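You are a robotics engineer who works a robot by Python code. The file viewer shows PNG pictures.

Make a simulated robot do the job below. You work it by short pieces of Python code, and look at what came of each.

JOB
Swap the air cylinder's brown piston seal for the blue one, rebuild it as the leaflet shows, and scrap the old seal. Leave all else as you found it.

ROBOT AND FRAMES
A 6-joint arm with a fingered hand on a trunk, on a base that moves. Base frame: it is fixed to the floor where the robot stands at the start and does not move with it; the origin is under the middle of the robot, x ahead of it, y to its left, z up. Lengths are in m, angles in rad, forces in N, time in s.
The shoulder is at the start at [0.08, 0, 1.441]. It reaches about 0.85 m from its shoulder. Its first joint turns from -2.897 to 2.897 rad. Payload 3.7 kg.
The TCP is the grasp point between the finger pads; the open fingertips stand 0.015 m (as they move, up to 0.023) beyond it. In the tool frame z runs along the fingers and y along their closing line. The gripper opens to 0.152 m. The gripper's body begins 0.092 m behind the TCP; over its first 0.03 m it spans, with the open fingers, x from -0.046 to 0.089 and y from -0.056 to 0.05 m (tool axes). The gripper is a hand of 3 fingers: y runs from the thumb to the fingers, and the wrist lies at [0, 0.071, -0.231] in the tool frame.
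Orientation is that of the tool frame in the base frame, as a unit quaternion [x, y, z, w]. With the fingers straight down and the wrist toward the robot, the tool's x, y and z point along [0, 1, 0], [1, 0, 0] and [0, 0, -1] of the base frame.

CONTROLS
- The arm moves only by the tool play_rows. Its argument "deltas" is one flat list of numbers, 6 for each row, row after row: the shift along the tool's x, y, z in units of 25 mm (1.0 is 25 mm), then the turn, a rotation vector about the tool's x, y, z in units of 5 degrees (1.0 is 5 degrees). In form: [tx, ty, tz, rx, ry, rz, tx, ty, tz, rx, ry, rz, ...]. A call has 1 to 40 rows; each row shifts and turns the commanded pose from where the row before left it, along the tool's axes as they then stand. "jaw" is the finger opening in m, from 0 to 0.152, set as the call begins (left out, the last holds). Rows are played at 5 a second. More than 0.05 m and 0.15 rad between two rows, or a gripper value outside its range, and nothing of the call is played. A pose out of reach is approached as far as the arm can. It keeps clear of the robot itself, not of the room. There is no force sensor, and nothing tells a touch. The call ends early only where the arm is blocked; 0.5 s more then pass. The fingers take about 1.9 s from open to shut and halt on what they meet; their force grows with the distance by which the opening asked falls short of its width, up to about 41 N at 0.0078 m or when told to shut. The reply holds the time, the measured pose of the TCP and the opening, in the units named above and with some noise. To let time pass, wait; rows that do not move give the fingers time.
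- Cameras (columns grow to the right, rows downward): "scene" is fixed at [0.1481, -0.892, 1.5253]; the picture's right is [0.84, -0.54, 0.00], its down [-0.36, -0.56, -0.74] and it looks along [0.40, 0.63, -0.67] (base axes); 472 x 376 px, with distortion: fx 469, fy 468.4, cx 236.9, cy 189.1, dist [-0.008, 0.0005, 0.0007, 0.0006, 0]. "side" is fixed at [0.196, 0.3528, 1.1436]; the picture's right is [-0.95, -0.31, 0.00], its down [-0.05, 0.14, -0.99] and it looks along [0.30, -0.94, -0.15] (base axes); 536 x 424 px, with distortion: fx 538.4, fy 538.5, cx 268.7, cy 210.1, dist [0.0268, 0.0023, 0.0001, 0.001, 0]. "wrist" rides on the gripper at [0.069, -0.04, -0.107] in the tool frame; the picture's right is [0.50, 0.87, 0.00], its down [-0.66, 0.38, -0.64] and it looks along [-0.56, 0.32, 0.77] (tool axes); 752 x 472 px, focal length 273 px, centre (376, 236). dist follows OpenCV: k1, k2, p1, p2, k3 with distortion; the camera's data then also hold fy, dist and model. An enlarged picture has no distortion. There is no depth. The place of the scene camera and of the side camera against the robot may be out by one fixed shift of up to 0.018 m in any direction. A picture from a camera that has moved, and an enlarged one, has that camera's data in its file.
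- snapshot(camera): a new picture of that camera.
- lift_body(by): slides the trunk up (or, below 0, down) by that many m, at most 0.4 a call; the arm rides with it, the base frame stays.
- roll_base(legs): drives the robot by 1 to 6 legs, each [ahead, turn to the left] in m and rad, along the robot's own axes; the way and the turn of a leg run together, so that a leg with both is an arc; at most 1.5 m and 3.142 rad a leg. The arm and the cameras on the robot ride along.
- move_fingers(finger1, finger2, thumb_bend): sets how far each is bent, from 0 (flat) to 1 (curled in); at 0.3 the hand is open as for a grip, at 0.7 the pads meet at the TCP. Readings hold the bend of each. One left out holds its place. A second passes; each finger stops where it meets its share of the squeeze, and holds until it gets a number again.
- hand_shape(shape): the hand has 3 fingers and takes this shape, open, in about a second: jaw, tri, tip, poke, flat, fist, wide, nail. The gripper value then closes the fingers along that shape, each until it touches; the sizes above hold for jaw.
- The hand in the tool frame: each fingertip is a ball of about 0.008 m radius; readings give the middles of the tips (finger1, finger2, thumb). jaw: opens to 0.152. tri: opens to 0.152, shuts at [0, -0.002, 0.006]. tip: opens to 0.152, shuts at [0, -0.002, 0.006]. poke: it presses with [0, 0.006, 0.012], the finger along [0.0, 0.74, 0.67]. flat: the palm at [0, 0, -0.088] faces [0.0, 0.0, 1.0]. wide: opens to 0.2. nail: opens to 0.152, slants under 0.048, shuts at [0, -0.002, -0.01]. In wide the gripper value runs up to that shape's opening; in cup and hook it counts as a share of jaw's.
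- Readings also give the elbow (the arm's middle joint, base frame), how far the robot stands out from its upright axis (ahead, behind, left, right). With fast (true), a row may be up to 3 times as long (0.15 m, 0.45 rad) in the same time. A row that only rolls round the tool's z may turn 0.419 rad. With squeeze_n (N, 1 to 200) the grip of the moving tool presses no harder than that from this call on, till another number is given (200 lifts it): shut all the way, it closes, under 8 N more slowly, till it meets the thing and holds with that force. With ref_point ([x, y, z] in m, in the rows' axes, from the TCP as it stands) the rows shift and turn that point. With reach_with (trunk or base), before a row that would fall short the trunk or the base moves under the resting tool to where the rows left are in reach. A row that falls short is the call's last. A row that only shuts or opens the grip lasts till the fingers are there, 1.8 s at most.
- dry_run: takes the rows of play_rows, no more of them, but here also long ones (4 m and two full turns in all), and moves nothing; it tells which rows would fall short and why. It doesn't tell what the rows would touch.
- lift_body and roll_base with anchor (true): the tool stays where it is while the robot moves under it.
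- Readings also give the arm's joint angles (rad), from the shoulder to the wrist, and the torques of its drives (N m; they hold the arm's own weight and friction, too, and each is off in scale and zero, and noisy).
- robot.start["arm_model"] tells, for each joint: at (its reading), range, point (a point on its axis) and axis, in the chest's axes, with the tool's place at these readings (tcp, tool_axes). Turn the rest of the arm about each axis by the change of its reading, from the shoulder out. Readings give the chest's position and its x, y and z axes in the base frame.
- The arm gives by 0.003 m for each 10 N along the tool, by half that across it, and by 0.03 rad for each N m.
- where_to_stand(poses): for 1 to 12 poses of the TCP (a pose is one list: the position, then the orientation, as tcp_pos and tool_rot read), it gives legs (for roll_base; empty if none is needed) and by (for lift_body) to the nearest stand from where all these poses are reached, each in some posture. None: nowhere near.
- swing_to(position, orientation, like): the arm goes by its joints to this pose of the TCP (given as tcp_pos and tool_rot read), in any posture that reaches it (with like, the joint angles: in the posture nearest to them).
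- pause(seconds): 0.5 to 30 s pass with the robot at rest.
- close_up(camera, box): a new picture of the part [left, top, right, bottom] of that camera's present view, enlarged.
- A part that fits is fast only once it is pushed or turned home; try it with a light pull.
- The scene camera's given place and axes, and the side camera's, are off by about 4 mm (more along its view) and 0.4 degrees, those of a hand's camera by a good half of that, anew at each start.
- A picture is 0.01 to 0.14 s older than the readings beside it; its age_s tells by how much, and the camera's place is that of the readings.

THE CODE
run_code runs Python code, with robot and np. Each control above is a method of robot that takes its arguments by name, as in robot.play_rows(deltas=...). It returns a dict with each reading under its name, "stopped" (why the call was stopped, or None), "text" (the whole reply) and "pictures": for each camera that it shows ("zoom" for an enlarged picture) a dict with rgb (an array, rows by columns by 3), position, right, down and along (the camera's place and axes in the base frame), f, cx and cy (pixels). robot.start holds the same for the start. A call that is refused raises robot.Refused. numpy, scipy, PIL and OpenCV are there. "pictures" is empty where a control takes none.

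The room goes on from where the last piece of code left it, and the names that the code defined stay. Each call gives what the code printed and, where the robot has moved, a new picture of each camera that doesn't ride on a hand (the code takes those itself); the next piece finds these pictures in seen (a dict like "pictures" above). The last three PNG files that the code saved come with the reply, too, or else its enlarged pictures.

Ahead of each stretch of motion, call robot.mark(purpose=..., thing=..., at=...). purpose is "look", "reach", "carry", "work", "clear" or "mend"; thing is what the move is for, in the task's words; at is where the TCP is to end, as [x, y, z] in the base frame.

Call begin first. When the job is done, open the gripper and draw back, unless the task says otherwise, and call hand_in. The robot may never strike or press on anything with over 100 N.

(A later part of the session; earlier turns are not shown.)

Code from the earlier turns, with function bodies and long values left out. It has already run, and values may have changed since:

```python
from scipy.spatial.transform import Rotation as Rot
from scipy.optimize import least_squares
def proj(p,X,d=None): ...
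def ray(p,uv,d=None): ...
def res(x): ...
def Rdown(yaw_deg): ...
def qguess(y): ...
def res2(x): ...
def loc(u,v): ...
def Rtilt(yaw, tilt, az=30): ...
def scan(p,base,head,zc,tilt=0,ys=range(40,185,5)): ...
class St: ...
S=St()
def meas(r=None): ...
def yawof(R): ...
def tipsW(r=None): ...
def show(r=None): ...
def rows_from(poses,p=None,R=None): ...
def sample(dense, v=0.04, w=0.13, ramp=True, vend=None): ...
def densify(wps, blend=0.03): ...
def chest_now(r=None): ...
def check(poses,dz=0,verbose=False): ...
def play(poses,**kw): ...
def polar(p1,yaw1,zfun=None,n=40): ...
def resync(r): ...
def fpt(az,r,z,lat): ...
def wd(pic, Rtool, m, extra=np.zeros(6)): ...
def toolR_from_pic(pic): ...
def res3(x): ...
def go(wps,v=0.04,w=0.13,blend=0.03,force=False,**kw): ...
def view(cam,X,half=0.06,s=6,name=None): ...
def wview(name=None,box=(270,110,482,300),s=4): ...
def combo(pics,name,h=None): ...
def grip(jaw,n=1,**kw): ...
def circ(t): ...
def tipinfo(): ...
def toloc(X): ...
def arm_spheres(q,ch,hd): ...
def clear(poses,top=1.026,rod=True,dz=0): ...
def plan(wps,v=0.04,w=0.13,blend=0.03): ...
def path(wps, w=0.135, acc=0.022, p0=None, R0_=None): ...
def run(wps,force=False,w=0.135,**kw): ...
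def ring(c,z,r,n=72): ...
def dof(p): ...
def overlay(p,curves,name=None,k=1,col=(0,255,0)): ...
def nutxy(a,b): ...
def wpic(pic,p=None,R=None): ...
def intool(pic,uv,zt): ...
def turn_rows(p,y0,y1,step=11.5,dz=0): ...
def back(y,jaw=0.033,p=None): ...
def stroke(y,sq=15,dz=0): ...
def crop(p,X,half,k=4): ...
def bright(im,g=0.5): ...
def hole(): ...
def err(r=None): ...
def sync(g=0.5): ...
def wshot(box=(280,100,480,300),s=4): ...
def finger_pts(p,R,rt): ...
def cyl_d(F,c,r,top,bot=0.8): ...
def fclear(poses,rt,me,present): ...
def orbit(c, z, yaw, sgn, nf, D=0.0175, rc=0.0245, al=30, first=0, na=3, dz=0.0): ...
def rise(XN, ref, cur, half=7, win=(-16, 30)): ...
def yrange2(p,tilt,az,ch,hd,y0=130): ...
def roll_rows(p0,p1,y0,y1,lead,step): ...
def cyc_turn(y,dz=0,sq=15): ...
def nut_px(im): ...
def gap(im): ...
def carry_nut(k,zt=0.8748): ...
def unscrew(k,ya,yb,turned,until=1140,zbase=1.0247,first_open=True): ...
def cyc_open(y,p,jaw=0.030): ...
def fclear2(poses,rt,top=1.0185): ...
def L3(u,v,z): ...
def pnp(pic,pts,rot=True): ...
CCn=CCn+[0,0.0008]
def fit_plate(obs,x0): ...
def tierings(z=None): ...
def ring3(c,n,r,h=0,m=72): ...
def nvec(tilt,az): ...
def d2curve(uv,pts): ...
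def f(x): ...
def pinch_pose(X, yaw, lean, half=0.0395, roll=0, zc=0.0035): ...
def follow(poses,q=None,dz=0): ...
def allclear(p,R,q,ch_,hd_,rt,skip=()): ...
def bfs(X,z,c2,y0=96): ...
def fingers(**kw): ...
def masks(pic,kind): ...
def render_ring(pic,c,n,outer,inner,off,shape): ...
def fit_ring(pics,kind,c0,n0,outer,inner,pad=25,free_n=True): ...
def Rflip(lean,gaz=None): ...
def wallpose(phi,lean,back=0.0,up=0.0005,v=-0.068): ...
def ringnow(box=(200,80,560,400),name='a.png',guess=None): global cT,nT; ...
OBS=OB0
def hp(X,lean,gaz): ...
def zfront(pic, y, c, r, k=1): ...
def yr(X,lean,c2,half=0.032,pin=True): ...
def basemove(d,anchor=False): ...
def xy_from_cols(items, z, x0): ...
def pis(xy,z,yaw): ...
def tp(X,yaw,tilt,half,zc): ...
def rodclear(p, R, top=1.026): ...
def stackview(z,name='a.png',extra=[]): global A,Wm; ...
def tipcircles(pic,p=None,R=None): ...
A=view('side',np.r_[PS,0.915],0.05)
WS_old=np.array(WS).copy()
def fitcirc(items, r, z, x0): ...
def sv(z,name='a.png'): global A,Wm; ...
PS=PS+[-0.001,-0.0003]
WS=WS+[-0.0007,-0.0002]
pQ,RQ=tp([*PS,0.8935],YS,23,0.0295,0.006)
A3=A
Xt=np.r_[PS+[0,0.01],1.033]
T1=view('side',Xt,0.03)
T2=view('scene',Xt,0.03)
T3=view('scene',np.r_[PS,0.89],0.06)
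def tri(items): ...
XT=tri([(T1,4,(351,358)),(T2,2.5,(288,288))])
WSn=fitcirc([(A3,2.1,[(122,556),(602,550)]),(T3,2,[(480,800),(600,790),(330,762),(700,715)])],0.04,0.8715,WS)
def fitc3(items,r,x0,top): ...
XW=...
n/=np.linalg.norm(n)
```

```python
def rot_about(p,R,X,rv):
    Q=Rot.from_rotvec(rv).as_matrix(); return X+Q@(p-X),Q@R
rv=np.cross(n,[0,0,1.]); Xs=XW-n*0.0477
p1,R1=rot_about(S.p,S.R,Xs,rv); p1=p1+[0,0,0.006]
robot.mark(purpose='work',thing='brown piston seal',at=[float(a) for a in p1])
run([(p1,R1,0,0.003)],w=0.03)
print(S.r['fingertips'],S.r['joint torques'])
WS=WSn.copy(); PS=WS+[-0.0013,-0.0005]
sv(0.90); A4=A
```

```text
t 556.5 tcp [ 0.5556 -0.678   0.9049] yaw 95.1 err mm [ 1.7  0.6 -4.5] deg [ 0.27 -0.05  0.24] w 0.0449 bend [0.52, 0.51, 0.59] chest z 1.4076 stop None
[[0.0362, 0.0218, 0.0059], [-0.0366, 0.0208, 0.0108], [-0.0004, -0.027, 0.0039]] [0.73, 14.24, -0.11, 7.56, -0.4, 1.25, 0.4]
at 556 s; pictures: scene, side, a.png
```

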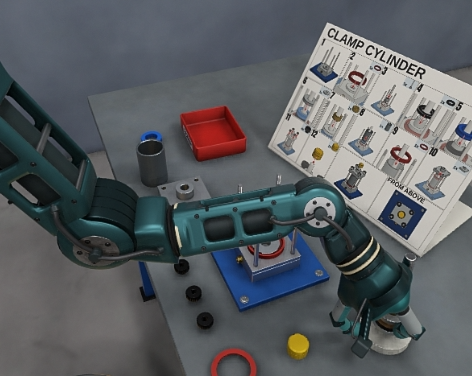

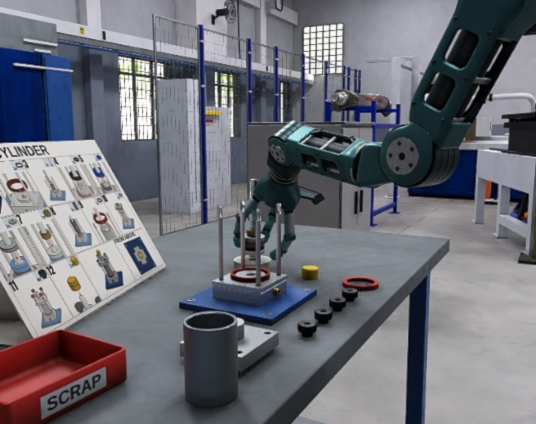

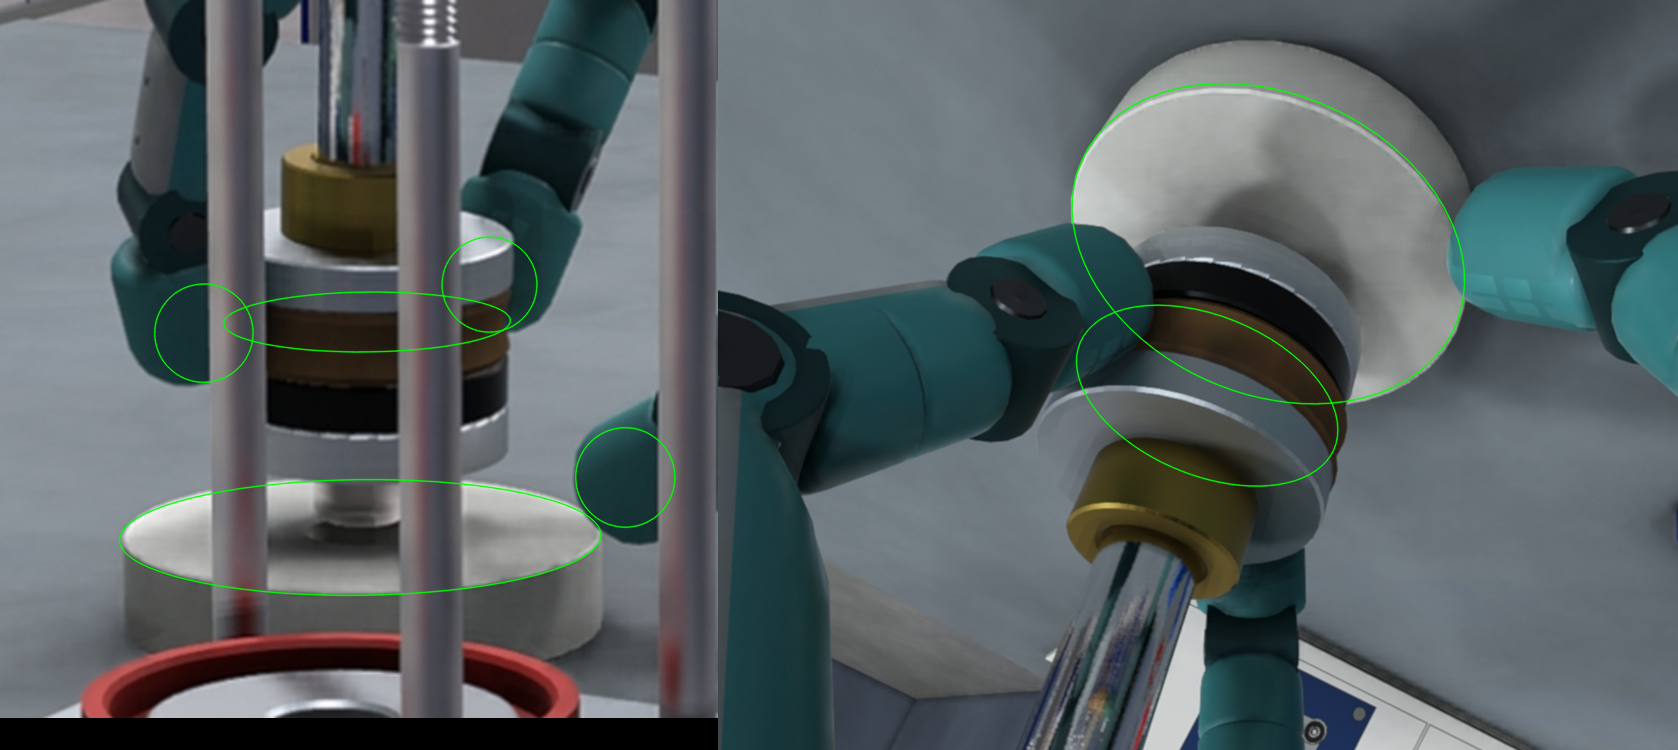

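```python
dW=np.r_[WS_old-WS,0]; print(dW)
pa=S.p+[0,0,-0.0105]; pb=pa+dW*1.04
robot.mark(purpose='mend',thing='piston and white stand',at=[float(a) for a in pb+[0,0,-0.003]])
run([(pa,S.R,0,0.005)])
print(S.r['joint torques'])
sv(0.90)
```

```text
[ 0.00533909 -0.02822047  0.        ]
t 557.5 tcp [ 0.5546 -0.679   0.8947] yaw 95.1 err mm [ 0.7 -0.4 -4.2] deg [ 0.27 -0.05  0.24] w 0.0449 bend [0.52, 0.51, 0.59] chest z 1.4076 stop None
[0.76, 13.92, 0.01, 7.31, -0.47, 1.29, 0.38]
at 557 s; pictures: scene, side, a.png
```

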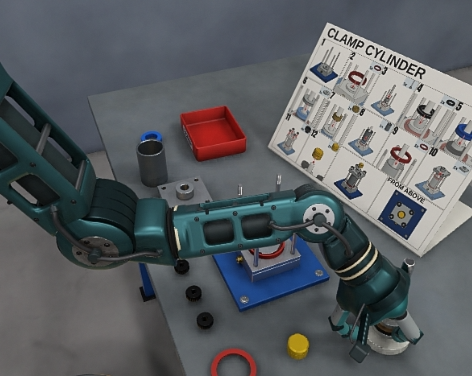

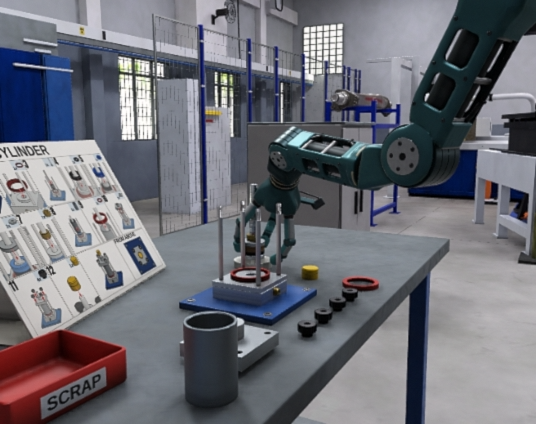

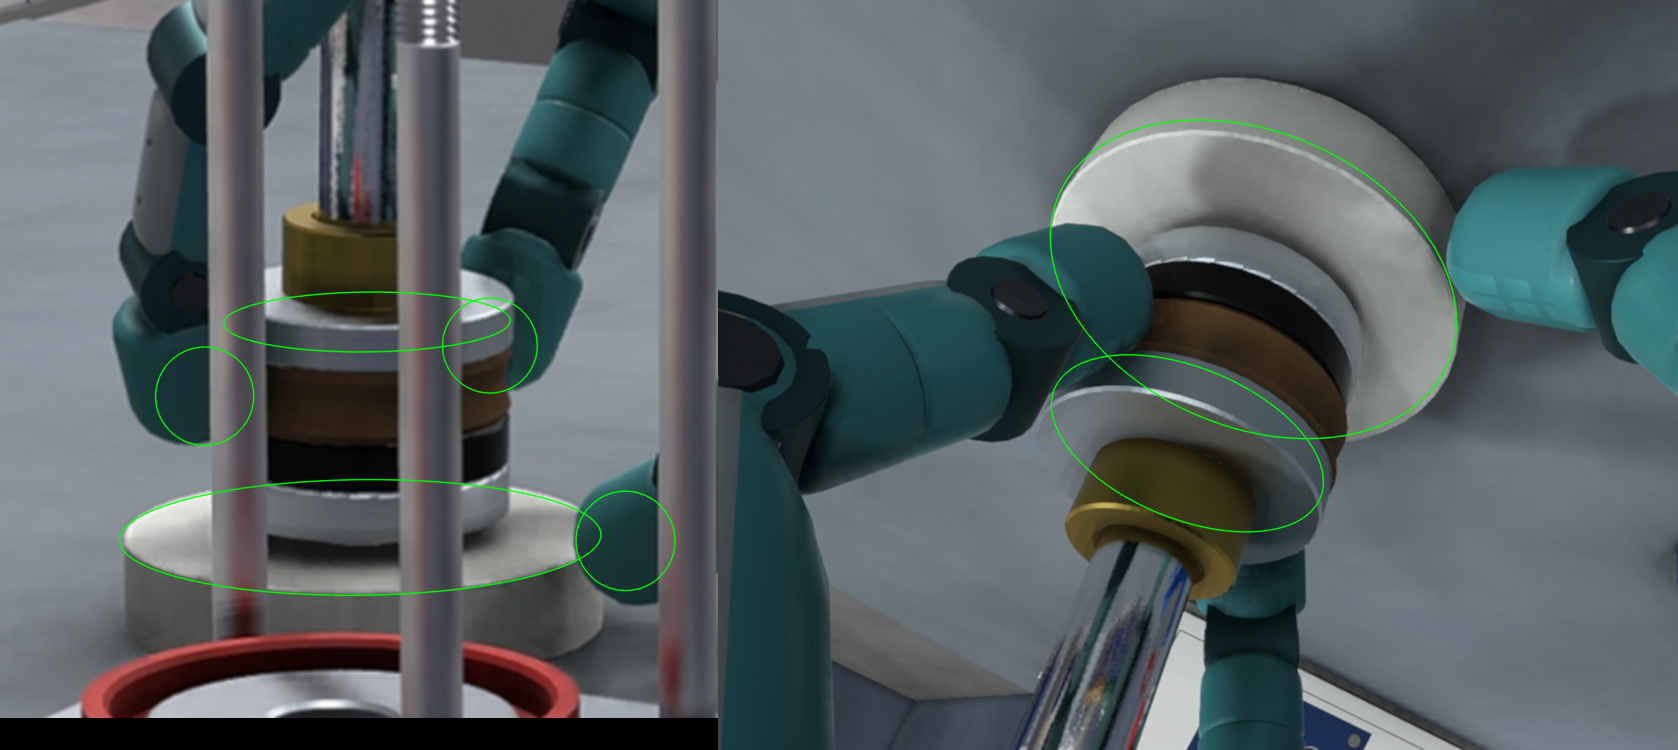

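```python
pa=S.p+[0,0,-0.0025]; pb=pa+dW*1.05
run([(pa+dW*0.1,S.R,0.002,0.004),(pb,S.R,0,0.006)])
print(S.r['joint torques'],S.r['fingertips'])
WS=WS_old.copy(); PS=WS+[-0.0013,-0.0015]
sv(0.90)
```

```text
t 559.1 tcp [ 0.5602 -0.7084  0.8924] yaw 95.1 err mm [ 0.7 -0.2 -4. ] deg [ 0.27 -0.05  0.24] w 0.0449 bend [0.52, 0.51, 0.59] chest z 1.4076 stop None
[0.16, 15.7, -0.2, 7.23, -0.48, 1.16, 0.32] [[0.0362, 0.0218, 0.0059], [-0.0366, 0.0208, 0.0108], [-0.0004, -0.027, 0.0039]]
at 559 s; pictures: scene, side, a.png
```

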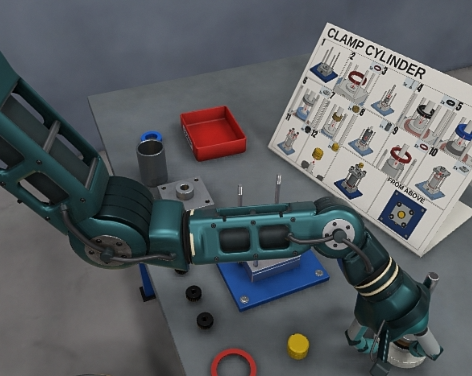

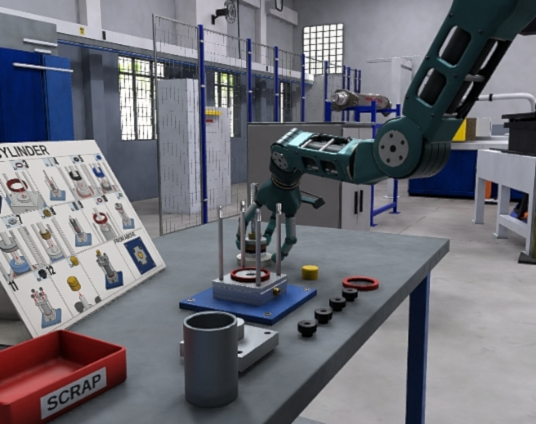

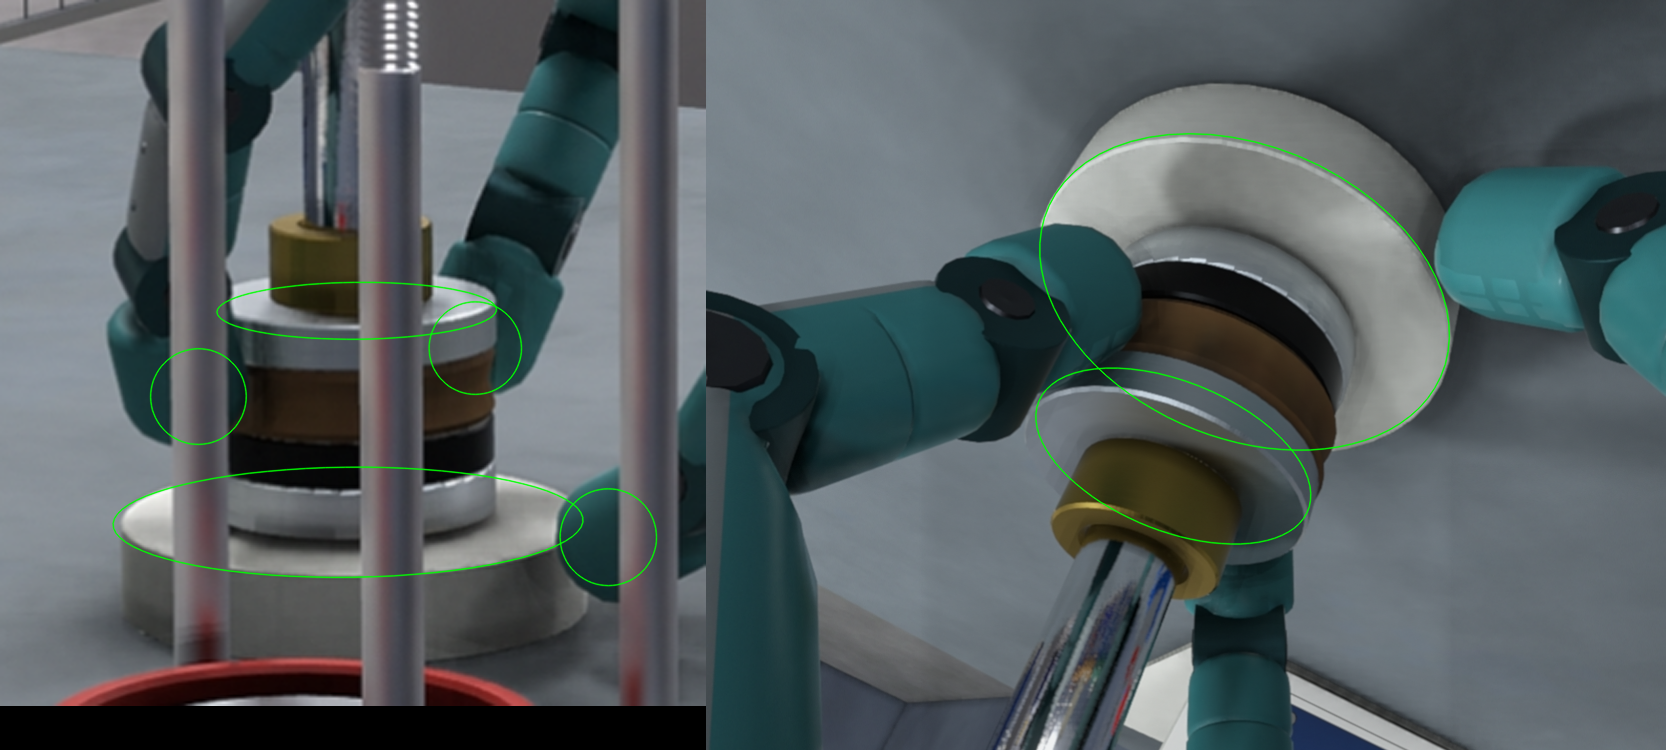

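```python
print({k:OBS[k] for k in ('cyl','blue')})
def flinks(r,sink=0):
    # (radial, z) in mm of base, pip, dip, tip
    if r<=55: pip=np.array([41+0.53*r,-37-0.33*r]); dip=np.array([r+15,-9-0.3*max(r-21,0)])
    else:
        t=(r-55)/29; pip=(1-t)*np.array([70.15,-55.15])+t*np.array([62,-49]); dip=(1-t)*np.array([70,-19.2])+t*np.array([78,-15])
    return np.array([[39,-92],pip+[-0.6*sink,0.5*sink],dip+[-0.6*sink,0.6*sink],[r+1,6+sink]])
def hand_spheres(rs,sinks=(0,0,0)):
    o=[]
    for az,r,sk in zip((30,150,270),rs,sinks):
        Lk=flinks(r,sk); e=np.array([np.cos(np.radians(az)),np.sin(np.radians(az))])
        for j,rad in enumerate((11.2,9.7,9.2)):
            for t in np.linspace(0,1,8):
                q=Lk[j]+(Lk[j+1]-Lk[j])*t; o.append([*(e*q[0]),q[1],rad,az,j+t])
    for a in np.arange(0,360,12):
        e=np.array([np.cos(np.radians(a)),np.sin(np.radians(a))])
        o+=[[*(e*36),-106,14,-1,0],[*(e*20),-104,12,-1,0],[*(e*28),-125,14,-1,0]]
    o.append([0,0,-103,12,-1,0])
    return np.array(o)
def cage_clear(X,rad,isTip,isPair):
    # X in mm, cylinder frame (u,v,z)
    def cyl(c,r,top):
        d=np.hypot(X[:,0]-c[0],X[:,1]-c[1])-r; h=X[:,2]-top
        return np.where((d<0)&(h<0),np.maximum(d,h),np.hypot(np.maximum(d,0),np.maximum(h,0)))-rad
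    def box(hw,top):
        d=np.maximum(np.abs(X[:,0]),np.abs(X[:,1]))-hw; h=X[:,2]-top
        return np.where((d<0)&(h<0),np.maximum(d,h),np.hypot(np.maximum(d,0),np.maximum(h,0)))-rad
    o={'tie':min(cyl((a*34.6,b*34.6),4,1019.8).min() for a in(1,-1) for b in (1,-1)),'rod':cyl((0,0),8,1058).min(),
       'block':box(43,897.7).min(),'gask':cyl((0,0),32.2,906.3).min(),'plate':box(80,866).min(),'table':(X[:,2]-rad).min()-855.7,'stack':cyl((0,0),24,939.8)[~isPair].min()}
    return o
def pinch_cage(z,chord,rA,T,phi,r3,sink=2):
    # pair = f2 (150) and thumb (270); T>0 leans toward f1
    rB=(-rA+np.sqrt(4*chord**2-3*rA**2))/2
    H=hand_spheres((r3,rA,rB),(0,sink,sink))
    a=np.array([rA*np.cos(np.radians(150)),rA*0.5,6+sink]); b=np.array([0,-rB,6+sink]); m=(a+b)/2; c=(a-b)/np.linalg.norm(a-b)
    g=np.cross(c,[0,0,1.]); g*=np.sign(g@[0.866,0.5,0])
    t=np.radians(T); up=-np.array([0,0,1.])*np.cos(t)-g*np.sin(t); xx=g*np.cos(t)-np.array([0,0,1.])*np.sin(t); yy=np.cross(up,xx)
    Y=(H[:,:3]-m)@np.array([xx,yy,up]).T; Y=Y@Rot.from_euler('z',phi,degrees=True).as_matrix().T+[0,0,z]
    return cage_clear(Y,H[:,3],None,H[:,4]>100),rB
import itertools
for nm,z,chord,rAs in (('spacer',950,40,(8,12,16,20,23)),('washer',936,60,(8,14,20,27,34.6)),('seal',926,60,(8,14,20,27,34.6))):
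    res=[]
    for rA in rAs:
        for T in list(range(14,80,4)):
            for phi in range(-45,45,6):
                best=max(((min(pinch_cage(z,chord,rA,T,phi,r3)[0].values()),r3) for r3 in (35,60)))
                res.append((round(best[0],1),rA,T,phi,best[1]))
    res.sort(reverse=True); print(nm,res[:8]); b=res[0]; print({k:round(v,1) for k,v in pinch_cage(z,chord,b[1],b[2],b[3],b[4])[0].items()})
```

```text
{'cyl': (array([ 0.49664, -0.45873]), 0.066, 1.021), 'blue': (array([ 0.49664, -0.45873]), 0.1, 0.868)}
spacer [(np.float64(3.4), 8, 54, -39, 35), (np.float64(3.4), 8, 54, -45, 35), (np.float64(3.4), 8, 50, -39, 35), (np.float64(3.4), 8, 50, -45, 60), (np.float64(3.2), 8, 46, -39, 60), (np.float64(2.9), 12, 46, -39, 35), (np.float64(2.8), 12, 50, -39, 35), (np.float64(2.8), 12, 50, -45, 35)]
{'tie': np.float64(4.3), 'rod': np.float64(3.4), 'block': np.float64(12.0), 'gask': np.float64(4.2), 'plate': np.float64(43.7), 'table': np.float64(54.0), 'stack': np.float64(3.8)}
washer [(np.float64(0.9), 8, 66, -45, 60), (np.float64(0.2), 8, 70, -39, 60), (np.float64(0.1), 8, 66, -39, 60), (np.float64(0.1), 8, 62, -45, 60), (np.float64(-0.2), 8, 62, -39, 60), (np.float64(-0.3), 14, 62, -45, 60), (np.float64(-0.5), 8, 58, -39, 60), (np.float64(-0.6), 8, 58, -45, 60)]
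{'tie': np.float64(0.9), 'rod': np.float64(13.4), 'block': np.float64(2.0), 'gask': np.float64(15.0), 'plate': np.float64(4.6), 'table': np.float64(14.9), 'stack': np.float64(23.2)}
seal [(np.float64(-0.8), 8, 54, -39, 60), (np.float64(-1.1), 8, 58, -39, 60), (np.float64(-1.1), 8, 58, -45, 60), (np.float64(-1.2), 8, 50, -39, 60), (np.float64(-1.6), 8, 54, -45, 60), (np.float64(-1.6), 8, 46, -39, 60), (np.float64(-1.8), 14, 50, -39, 60), (np.float64(-2.1), 20, 46, 3, 60)]
{'tie': np.float64(-0.8), 'rod': np.float64(13.4), 'block': np.float64(10.3), 'gask': np.float64(10.6), 'plate': np.float64(1.5), 'table': np.float64(11.8), 'stack': np.float64(29.3)}
at 559 s; pictures: none, as the robot has not moved
```

```python
for nm,z,chord in (('spacer',950,40),('washer',936,60),('seal',926,60)):
    for T in (20,22,24,30,38,46,52):
        o,_=pinch_cage(z,chord,chord/1.732,T,0,45); print(nm,T,{k:round(float(v),1) for k,v in o.items()})
ch,hd=chest_now()
p0=S.p+[0,0,-0.0025]
pG=np.r_[PS,1.015]; RG=Rdown(122)
pl1=path([(p0+[0,0,0.05],S.R,0,0.02)],p0=p0)
pl2=path([(np.r_[PS+[-0.004,0.001],0.995],Rtilt(112,8,30),0.01,0.025),(pG,RG,0,0.012)],p0=pl1[-1][0],R0_=pl1[-1][1])
for (p,R),rt in zip(pl1+pl2,[0.043]*len(pl1)+list(np.maximum(np.linspace(0.043,0.0,len(pl2)),0.0235))):
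    F=finger_pts(p,R,rt)[:,:4]; print(p.round(3),round(rodclear(p,R)*1000,1),round(cyl_d(F,PS,0.008,1.026)*1000,1),round(cyl_d(F,PS,0.0243,0.908)*1000,1))
print(max(e for q,e in follow(pl1+pl2)))
```

```text
spacer 20 {'tie': 5.1, 'rod': -2.6, 'block': 27.2, 'gask': 25.1, 'plate': 57.0, 'table': 67.3, 'stack': 21.6}
spacer 22 {'tie': 2.6, 'rod': 0.3, 'block': 25.2, 'gask': 23.3, 'plate': 55.1, 'table': 65.4, 'stack': 20.9}
spacer 24 {'tie': 0.1, 'rod': 3.6, 'block': 23.2, 'gask': 21.4, 'plate': 53.2, 'table': 63.5, 'stack': 20.2}
spacer 30 {'tie': -6.6, 'rod': 3.7, 'block': 17.2, 'gask': 15.8, 'plate': 47.8, 'table': 58.1, 'stack': 17.6}
spacer 38 {'tie': -9.5, 'rod': 3.7, 'block': 9.6, 'gask': 8.2, 'plate': 40.9, 'table': 51.2, 'stack': 13.4}
spacer 46 {'tie': -7.1, 'rod': 3.7, 'block': 3.1, 'gask': 0.7, 'plate': 34.8, 'table': 45.1, 'stack': 8.2}
spacer 52 {'tie': -5.8, 'rod': 3.7, 'block': -1.0, 'gask': -4.4, 'plate': 30.7, 'table': 41.0, 'stack': 3.8}
washer 20 {'tie': -5.4, 'rod': -0.1, 'block': 16.1, 'gask': 20.5, 'plate': 41.0, 'table': 51.3, 'stack': 27.0}
washer 22 {'tie': -7.6, 'rod': 3.8, 'block': 14.1, 'gask': 19.2, 'plate': 38.9, 'table': 49.2, 'stack': 26.3}
washer 24 {'tie': -9.9, 'rod': 7.7, 'block': 12.1, 'gask': 17.9, 'plate': 36.9, 'table': 47.2, 'stack': 25.5}
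washer 30 {'tie': -9.0, 'rod': 13.7, 'block': 6.1, 'gask': 14.4, 'plate': 30.9, 'table': 41.2, 'stack': 22.6}
washer 38 {'tie': -5.1, 'rod': 13.7, 'block': -1.0, 'gask': 9.7, 'plate': 23.4, 'table': 33.7, 'stack': 17.9}
washer 46 {'tie': -1.5, 'rod': 13.7, 'block': -6.8, 'gask': 4.0, 'plate': 16.6, 'table': 26.9, 'stack': 12.2}
washer 52 {'tie': 0.3, 'rod': 13.7, 'block': -11.6, 'gask': -0.8, 'plate': 12.1, 'table': 22.4, 'stack': 7.4}
seal 20 {'tie': -10.3, 'rod': -0.1, 'block': 10.0, 'gask': 10.7, 'plate': 31.0, 'table': 41.3, 'stack': 27.0}
seal 22 {'tie': -12.0, 'rod': 3.8, 'block': 8.5, 'gask': 10.7, 'plate': 28.9, 'table': 39.2, 'stack': 26.3}
seal 24 {'tie': -13.6, 'rod': 7.7, 'block': 7.1, 'gask': 10.7, 'plate': 26.9, 'table': 37.2, 'stack': 25.5}
seal 30 {'tie': -9.0, 'rod': 13.7, 'block': 3.6, 'gask': 10.7, 'plate': 20.9, 'table': 31.2, 'stack': 22.6}
seal 38 {'tie': -5.1, 'rod': 13.7, 'block': -1.1, 'gask': 9.7, 'plate': 13.4, 'table': 23.7, 'stack': 17.9}
seal 46 {'tie': -1.5, 'rod': 13.7, 'block': -6.8, 'gask': 4.0, 'plate': 6.6, 'table': 16.9, 'stack': 12.2}
seal 52 {'tie': 0.3, 'rod': 13.7, 'block': -11.6, 'gask': -0.8, 'plate': 2.1, 'table': 12.4, 'stack': 7.4}
[ 0.56  -0.708  0.91 ] 8.0 15.1 1.7
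[ 0.56  -0.708  0.929] 11.8 15.1 17.5
[ 0.56  -0.708  0.944] 21.7 15.1 23.5
[ 0.562 -0.708  0.954] 26.0 17.4 29.0
[ 0.566 -0.708  0.97 ] 37.9 12.6 41.0
[ 0.57  -0.707  0.987] 52.3 7.3 59.0
[ 0.573 -0.707  1.001] 65.2 6.0 74.6
[ 0.575 -0.708  1.01 ] 75.3 6.9 86.0
[ 0.576 -0.708  1.015] 80.0 7.5 91.5
7.804678472584435e-06
at 559 s; pictures: none, as the robot has not moved
```

```python
robot.mark(purpose='clear',thing='piston',at=[float(a) for a in p0+[0,0,0.05]])
run([(p0,S.R,0,0.004)])
play([(S.p,S.R)]*3+path([(p0+[0,0,0.045],S.R,0,0.02)]),jaw=0.072,squeeze_n=30); show()
robot.mark(purpose='reach',thing='piston rod',at=[float(a) for a in pG])
run([(np.r_[PS+[-0.004,0.001],0.995],Rtilt(112,8,30),0.01,0.02),(pG,RG,0,0.008)],jaw=0.032)
tipinfo()
Wm=wshot(box=(280,100,480,300),s=4); T1=view('side',np.r_[PS,1.0],0.05); A=view('side',np.r_[PS,0.89],0.05)
cv_=[ring(PS,0.9078,0.0237),ring(PS,1.026,0.0062),ring(WS,0.8715,0.04)]
combo([overlay(T1,cv_+tipcircles(T1),k=2),overlay(A,cv_,k=2),overlay(wpic(Wm),cv_)],'a.png')
```

```text
t 560.2 tcp [ 0.5605 -0.7067  0.89  ] yaw 95.0 err mm [ 1.   1.5 -3.9] deg [ 0.19 -0.17  0.11] w 0.0453 bend [0.52, 0.51, 0.59] chest z 1.4076 stop None
t 562.7 tcp [ 0.5586 -0.7068  0.9337] yaw 94.9 err mm [-0.9  1.4 -5.2] deg [ 0.33 -0.29  0.03] w 0.0725 bend [0.51, 0.5, 0.51] chest z 1.4082 stop None
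t 564.4 tcp [ 0.5764 -0.7076  1.0103] yaw 122.2 err mm [ 0.7  0.2 -4.7] deg [0.33 0.09 0.16] w 0.0315 bend [0.62, 0.62, 0.62] chest z 1.4082 stop None
tips r [24.3 25.  25.7] z [6.1 6.1 6.1] centre(tool) [-0.4 -0.7] R 25.0 world(cmd) [ 0.5764 -0.7082  1.0089]
at 564 s; pictures: scene, side, a.png
```

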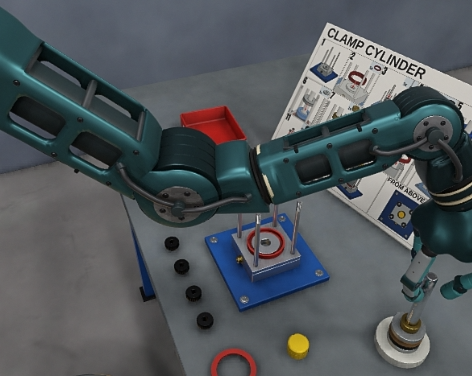

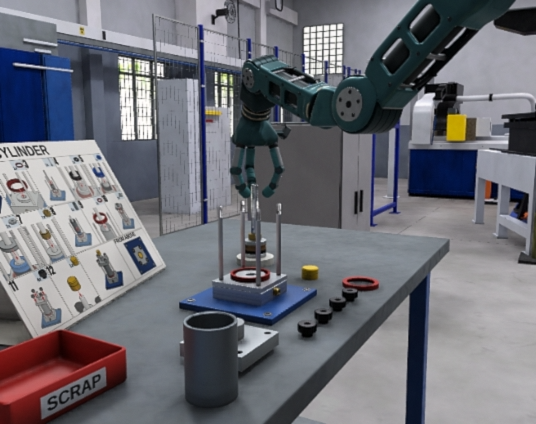

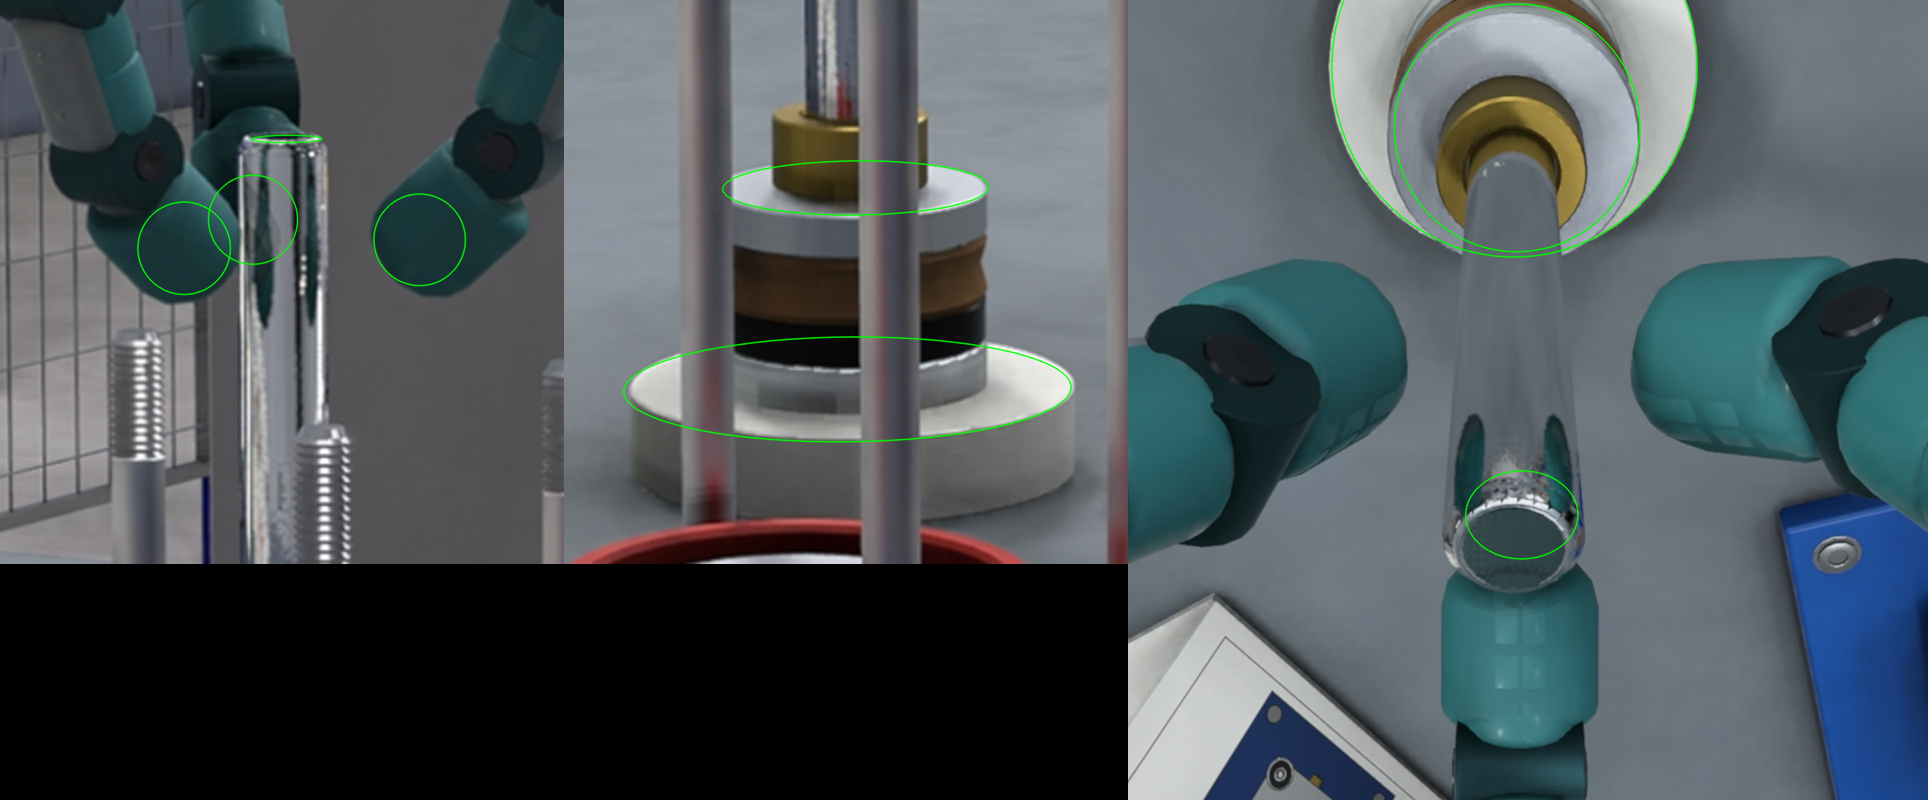

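```python
T2=view('scene',np.r_[PS,0.90],0.06); overlay(T2,[ring(PS,0.9208,0.0126),ring(PS,0.9078,0.0232),ring(WS,0.8715,0.04)],'a.png',k=2)
x=pnp(Wm,[(np.r_[PS,1.026],(387,548)),(np.r_[PS,0.9208],(383,172)),(np.r_[PS,0.9078],(385,137))])
```

```text
hand offset mm [-0.1  1.5 -6.9] deg [ 0.18 -0.   -0.  ] res [-0.  0.  1. -4. -1.  4.]
at 564 s; pictures: a.png
```

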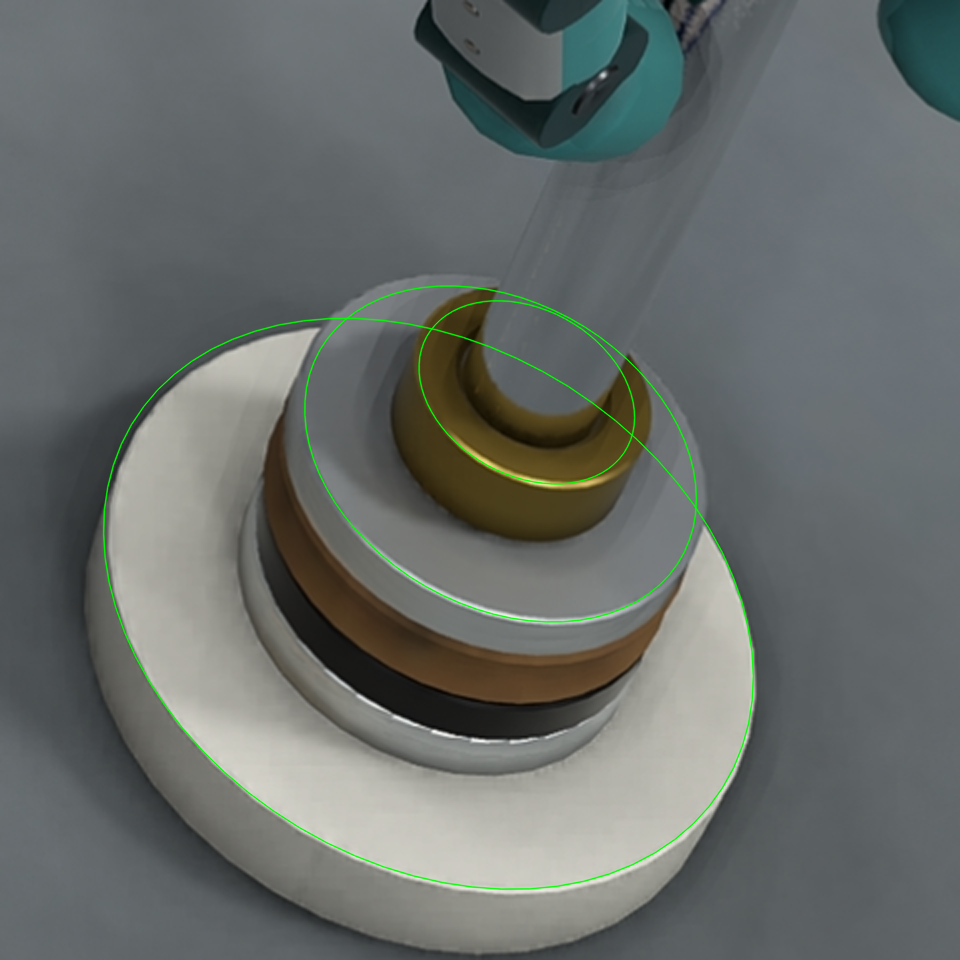

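```python
def toolpt(pic,uv,zt):
    w=wpic(pic,np.zeros(3),np.eye(3)); c,v=ray(w,np.array(uv,float),None); return c+v*(zt-c[2])/v[2]
for zt in (-0.0125,-0.0135,-0.015): print(zt,(toolpt(Wm,(387,548),zt)*1000).round(1),(toolpt(Wm,(383,172),zt+0.1052)*1000).round(1))
o=toolpt(Wm,(387,548),-0.014); d=S.R@np.r_[o[:2]-[-0.0004,-0.0007],0]; print(d)
run([(S.p+d,S.R,0,0.004)])
grip(0.0,squeeze_n=30); tipinfo(); print(S.r['joint torques'])
Wm=wshot(box=(280,100,480,300),s=4); T1=view('side',np.r_[PS,1.0],0.05); A=view('side',np.r_[PS,0.89],0.05)
combo([overlay(T1,cv_+tipcircles(T1),k=2),overlay(A,cv_,k=2),overlay(wpic(Wm),cv_)],'a.png')
```

```text
-0.0125 [ -3.3   1.1 -12.5] [-1.8 -0.2 92.7]
-0.0135 [ -2.5   0.7 -13.5] [-1.5 -0.4 91.7]
-0.015 [ -1.5   0.  -15. ] [-1.  -0.7 90.2]
[9.08471048e-04 1.91688656e-03 1.42733394e-20]
t 564.9 tcp [ 0.5771 -0.7054  1.0111] yaw 122.2 err mm [ 0.5  0.5 -3.9] deg [ 0.25 -0.05  0.16] w 0.0319 bend [0.62, 0.62, 0.62] chest z 1.4082 stop None
t 567.4 tcp [ 0.5786 -0.7055  1.0103] yaw 122.2 err mm [ 2.   0.4 -4.7] deg [0.22 0.06 0.16] w 0.0111 bend [0.68, 0.68, 0.67] chest z 1.4089 stop None
tips r [12.8 12.5 12.6] z [5.3 4.8 5.8] centre(tool) [0.2 0. ] R 12.6 world(cmd) [ 0.5764 -0.706   1.0097]
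[0.29, 18.8, -0.14, 7.04, -0.29, 0.82, 0.12]
at 567 s; pictures: scene, side, a.png
```

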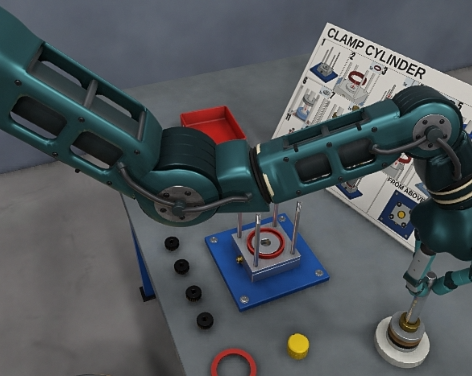

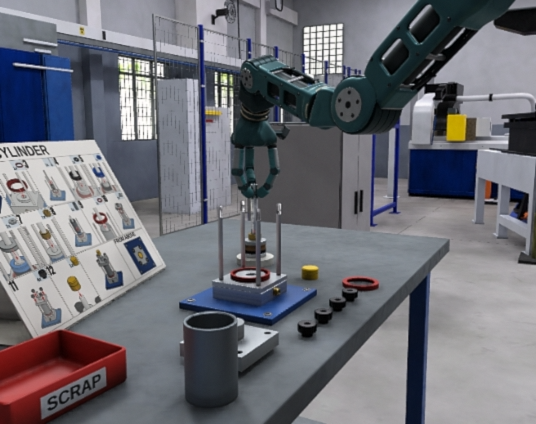

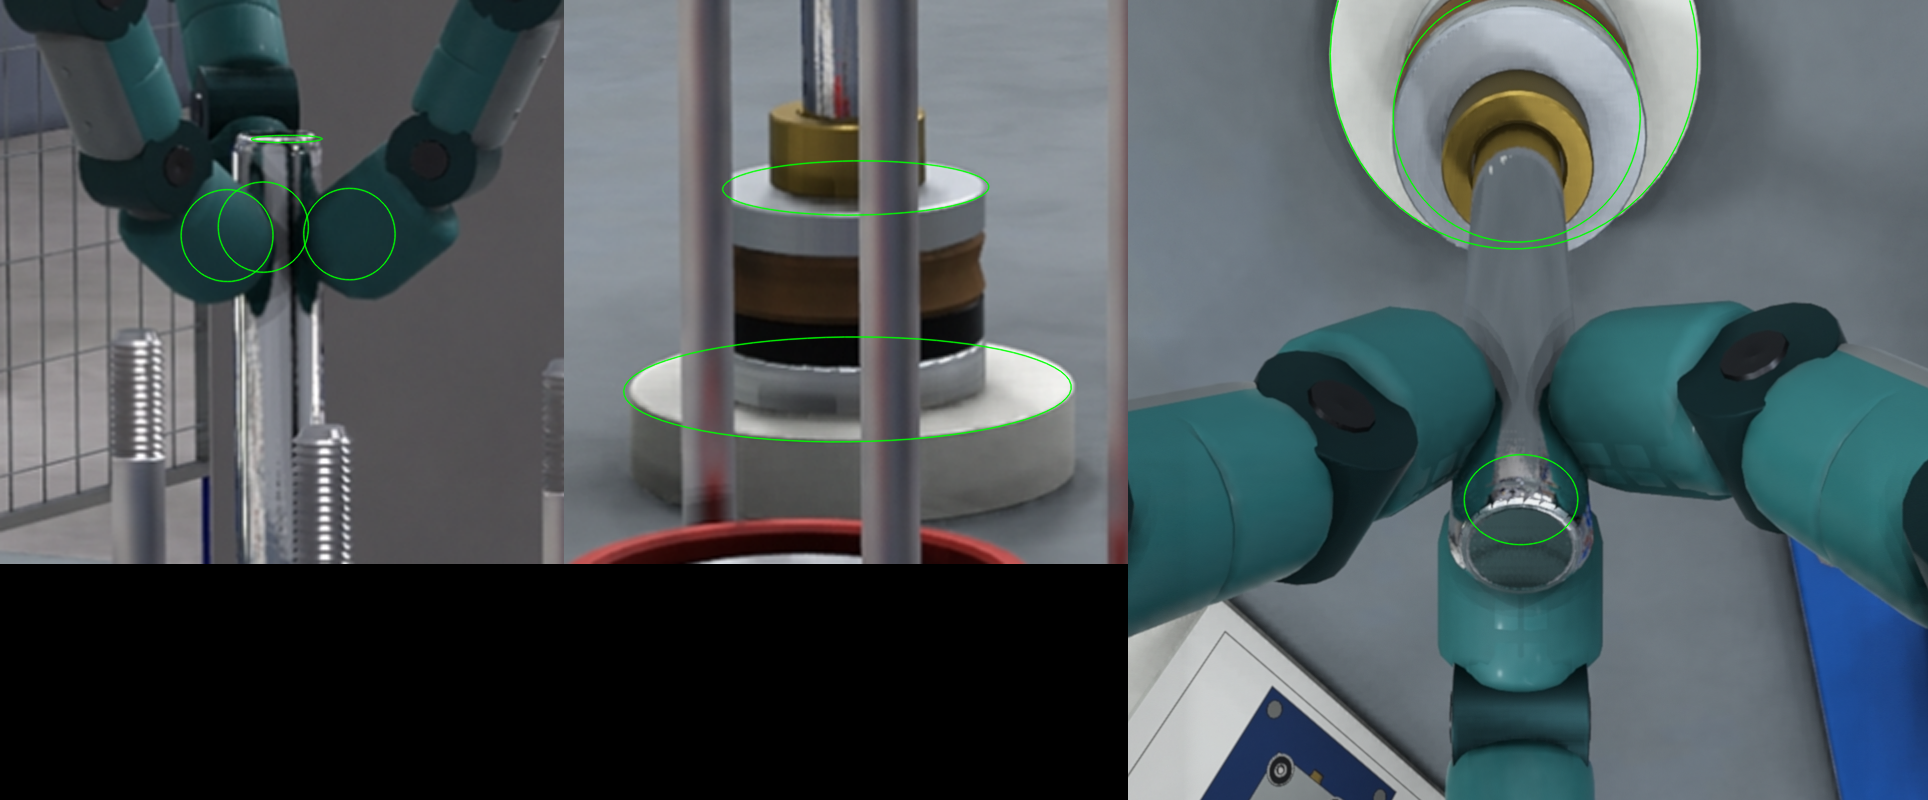

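```python
S.p=np.array([0.5768,-0.7076,1.0112])
robot.mark(purpose='carry',thing='piston',at=[float(CCn[0]),float(CCn[1]),1.043])
Rc=Rdown(130)
run([(np.r_[S.p[:2],1.04],S.R,0.012,0.015),(L3(0.01,-0.15,1.085),Rdown(126),0.04,0.035),(L3(0,-0.085,1.08),Rc,0.02,0.025),(L3(0,0,1.072),Rc,0,0.014)])
def cylview(name='a.png',z=0.915,extra=[]):
    global A,Wm,T2
    A=view('side',np.r_[CCn,z],0.05); T2=view('scene',np.r_[CCn,z],0.06); Wm=wshot(box=(270,40,490,300),s=3)
    cv_=[ring(CCn,0.9063,0.0322)]+extra
    combo([overlay(A,cv_,k=1.8),overlay(T2,cv_,k=1.4),overlay(wpic(Wm),cv_+tierings())],name)
zf=S.p[2]-0.139
cylview(extra=[ring(CCn,zf,0.0235),ring(CCn,zf-0.0114,0.007),ring(CCn,zf+0.0363,0.0237)])
```

```text
t 571.6 tcp [ 0.4979 -0.4576  1.0738] yaw 130.2 err mm [1.3 1.1 1.8] deg [0.58 0.09 0.24] w 0.0114 bend [0.68, 0.68, 0.67] chest z 1.4089 stop None
at 572 s; pictures: scene, side, a.png
```

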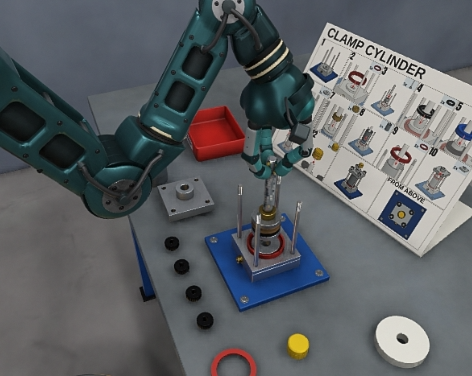

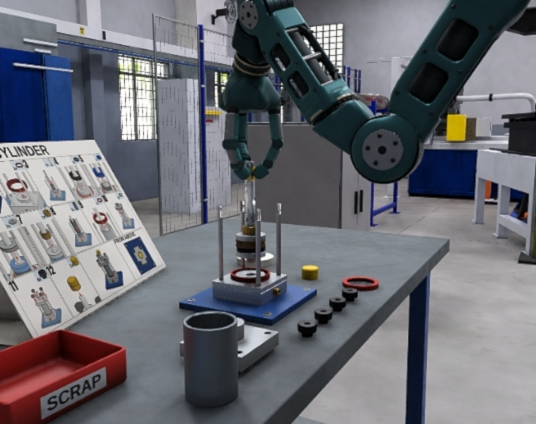

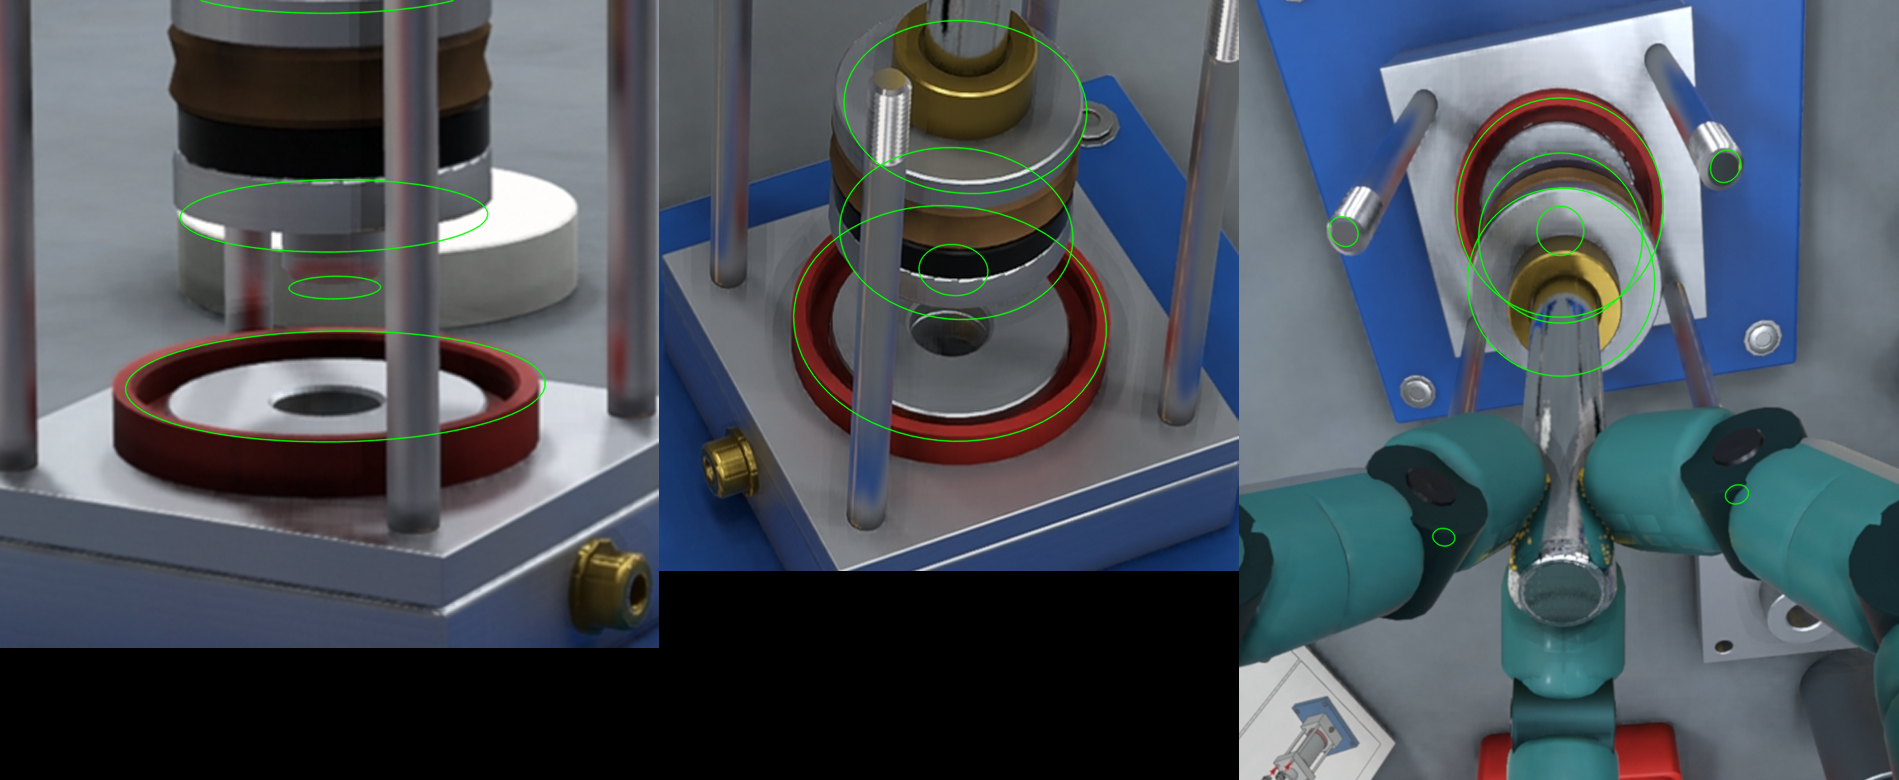

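```python
c=CCn+[0.001,-0.0012]
run([(np.r_[c,1.06],Rc,0.003,0.008),(np.r_[c,1.0415],Rc,0,0.005)])
print(S.r['joint torques'],S.r['fingertips'])
cylview(extra=[ring(CCn,0.9398,0.0237)]); A1=A
```

```text
t 573.3 tcp [ 0.4975 -0.4583  1.0413] yaw 130.2 err mm [-0.1  1.6 -0.2] deg [ 0.37 -0.35  0.24] w 0.0114 bend [0.68, 0.68, 0.67] chest z 1.4089 stop None
[0.0, 12.62, -0.02, 5.57, -0.43, 0.87, 0.09] [[0.0113, 0.006, 0.0053], [-0.0107, 0.0064, 0.0048], [0.0, -0.0126, 0.0058]]
at 573 s; pictures: scene, side, a.png
```

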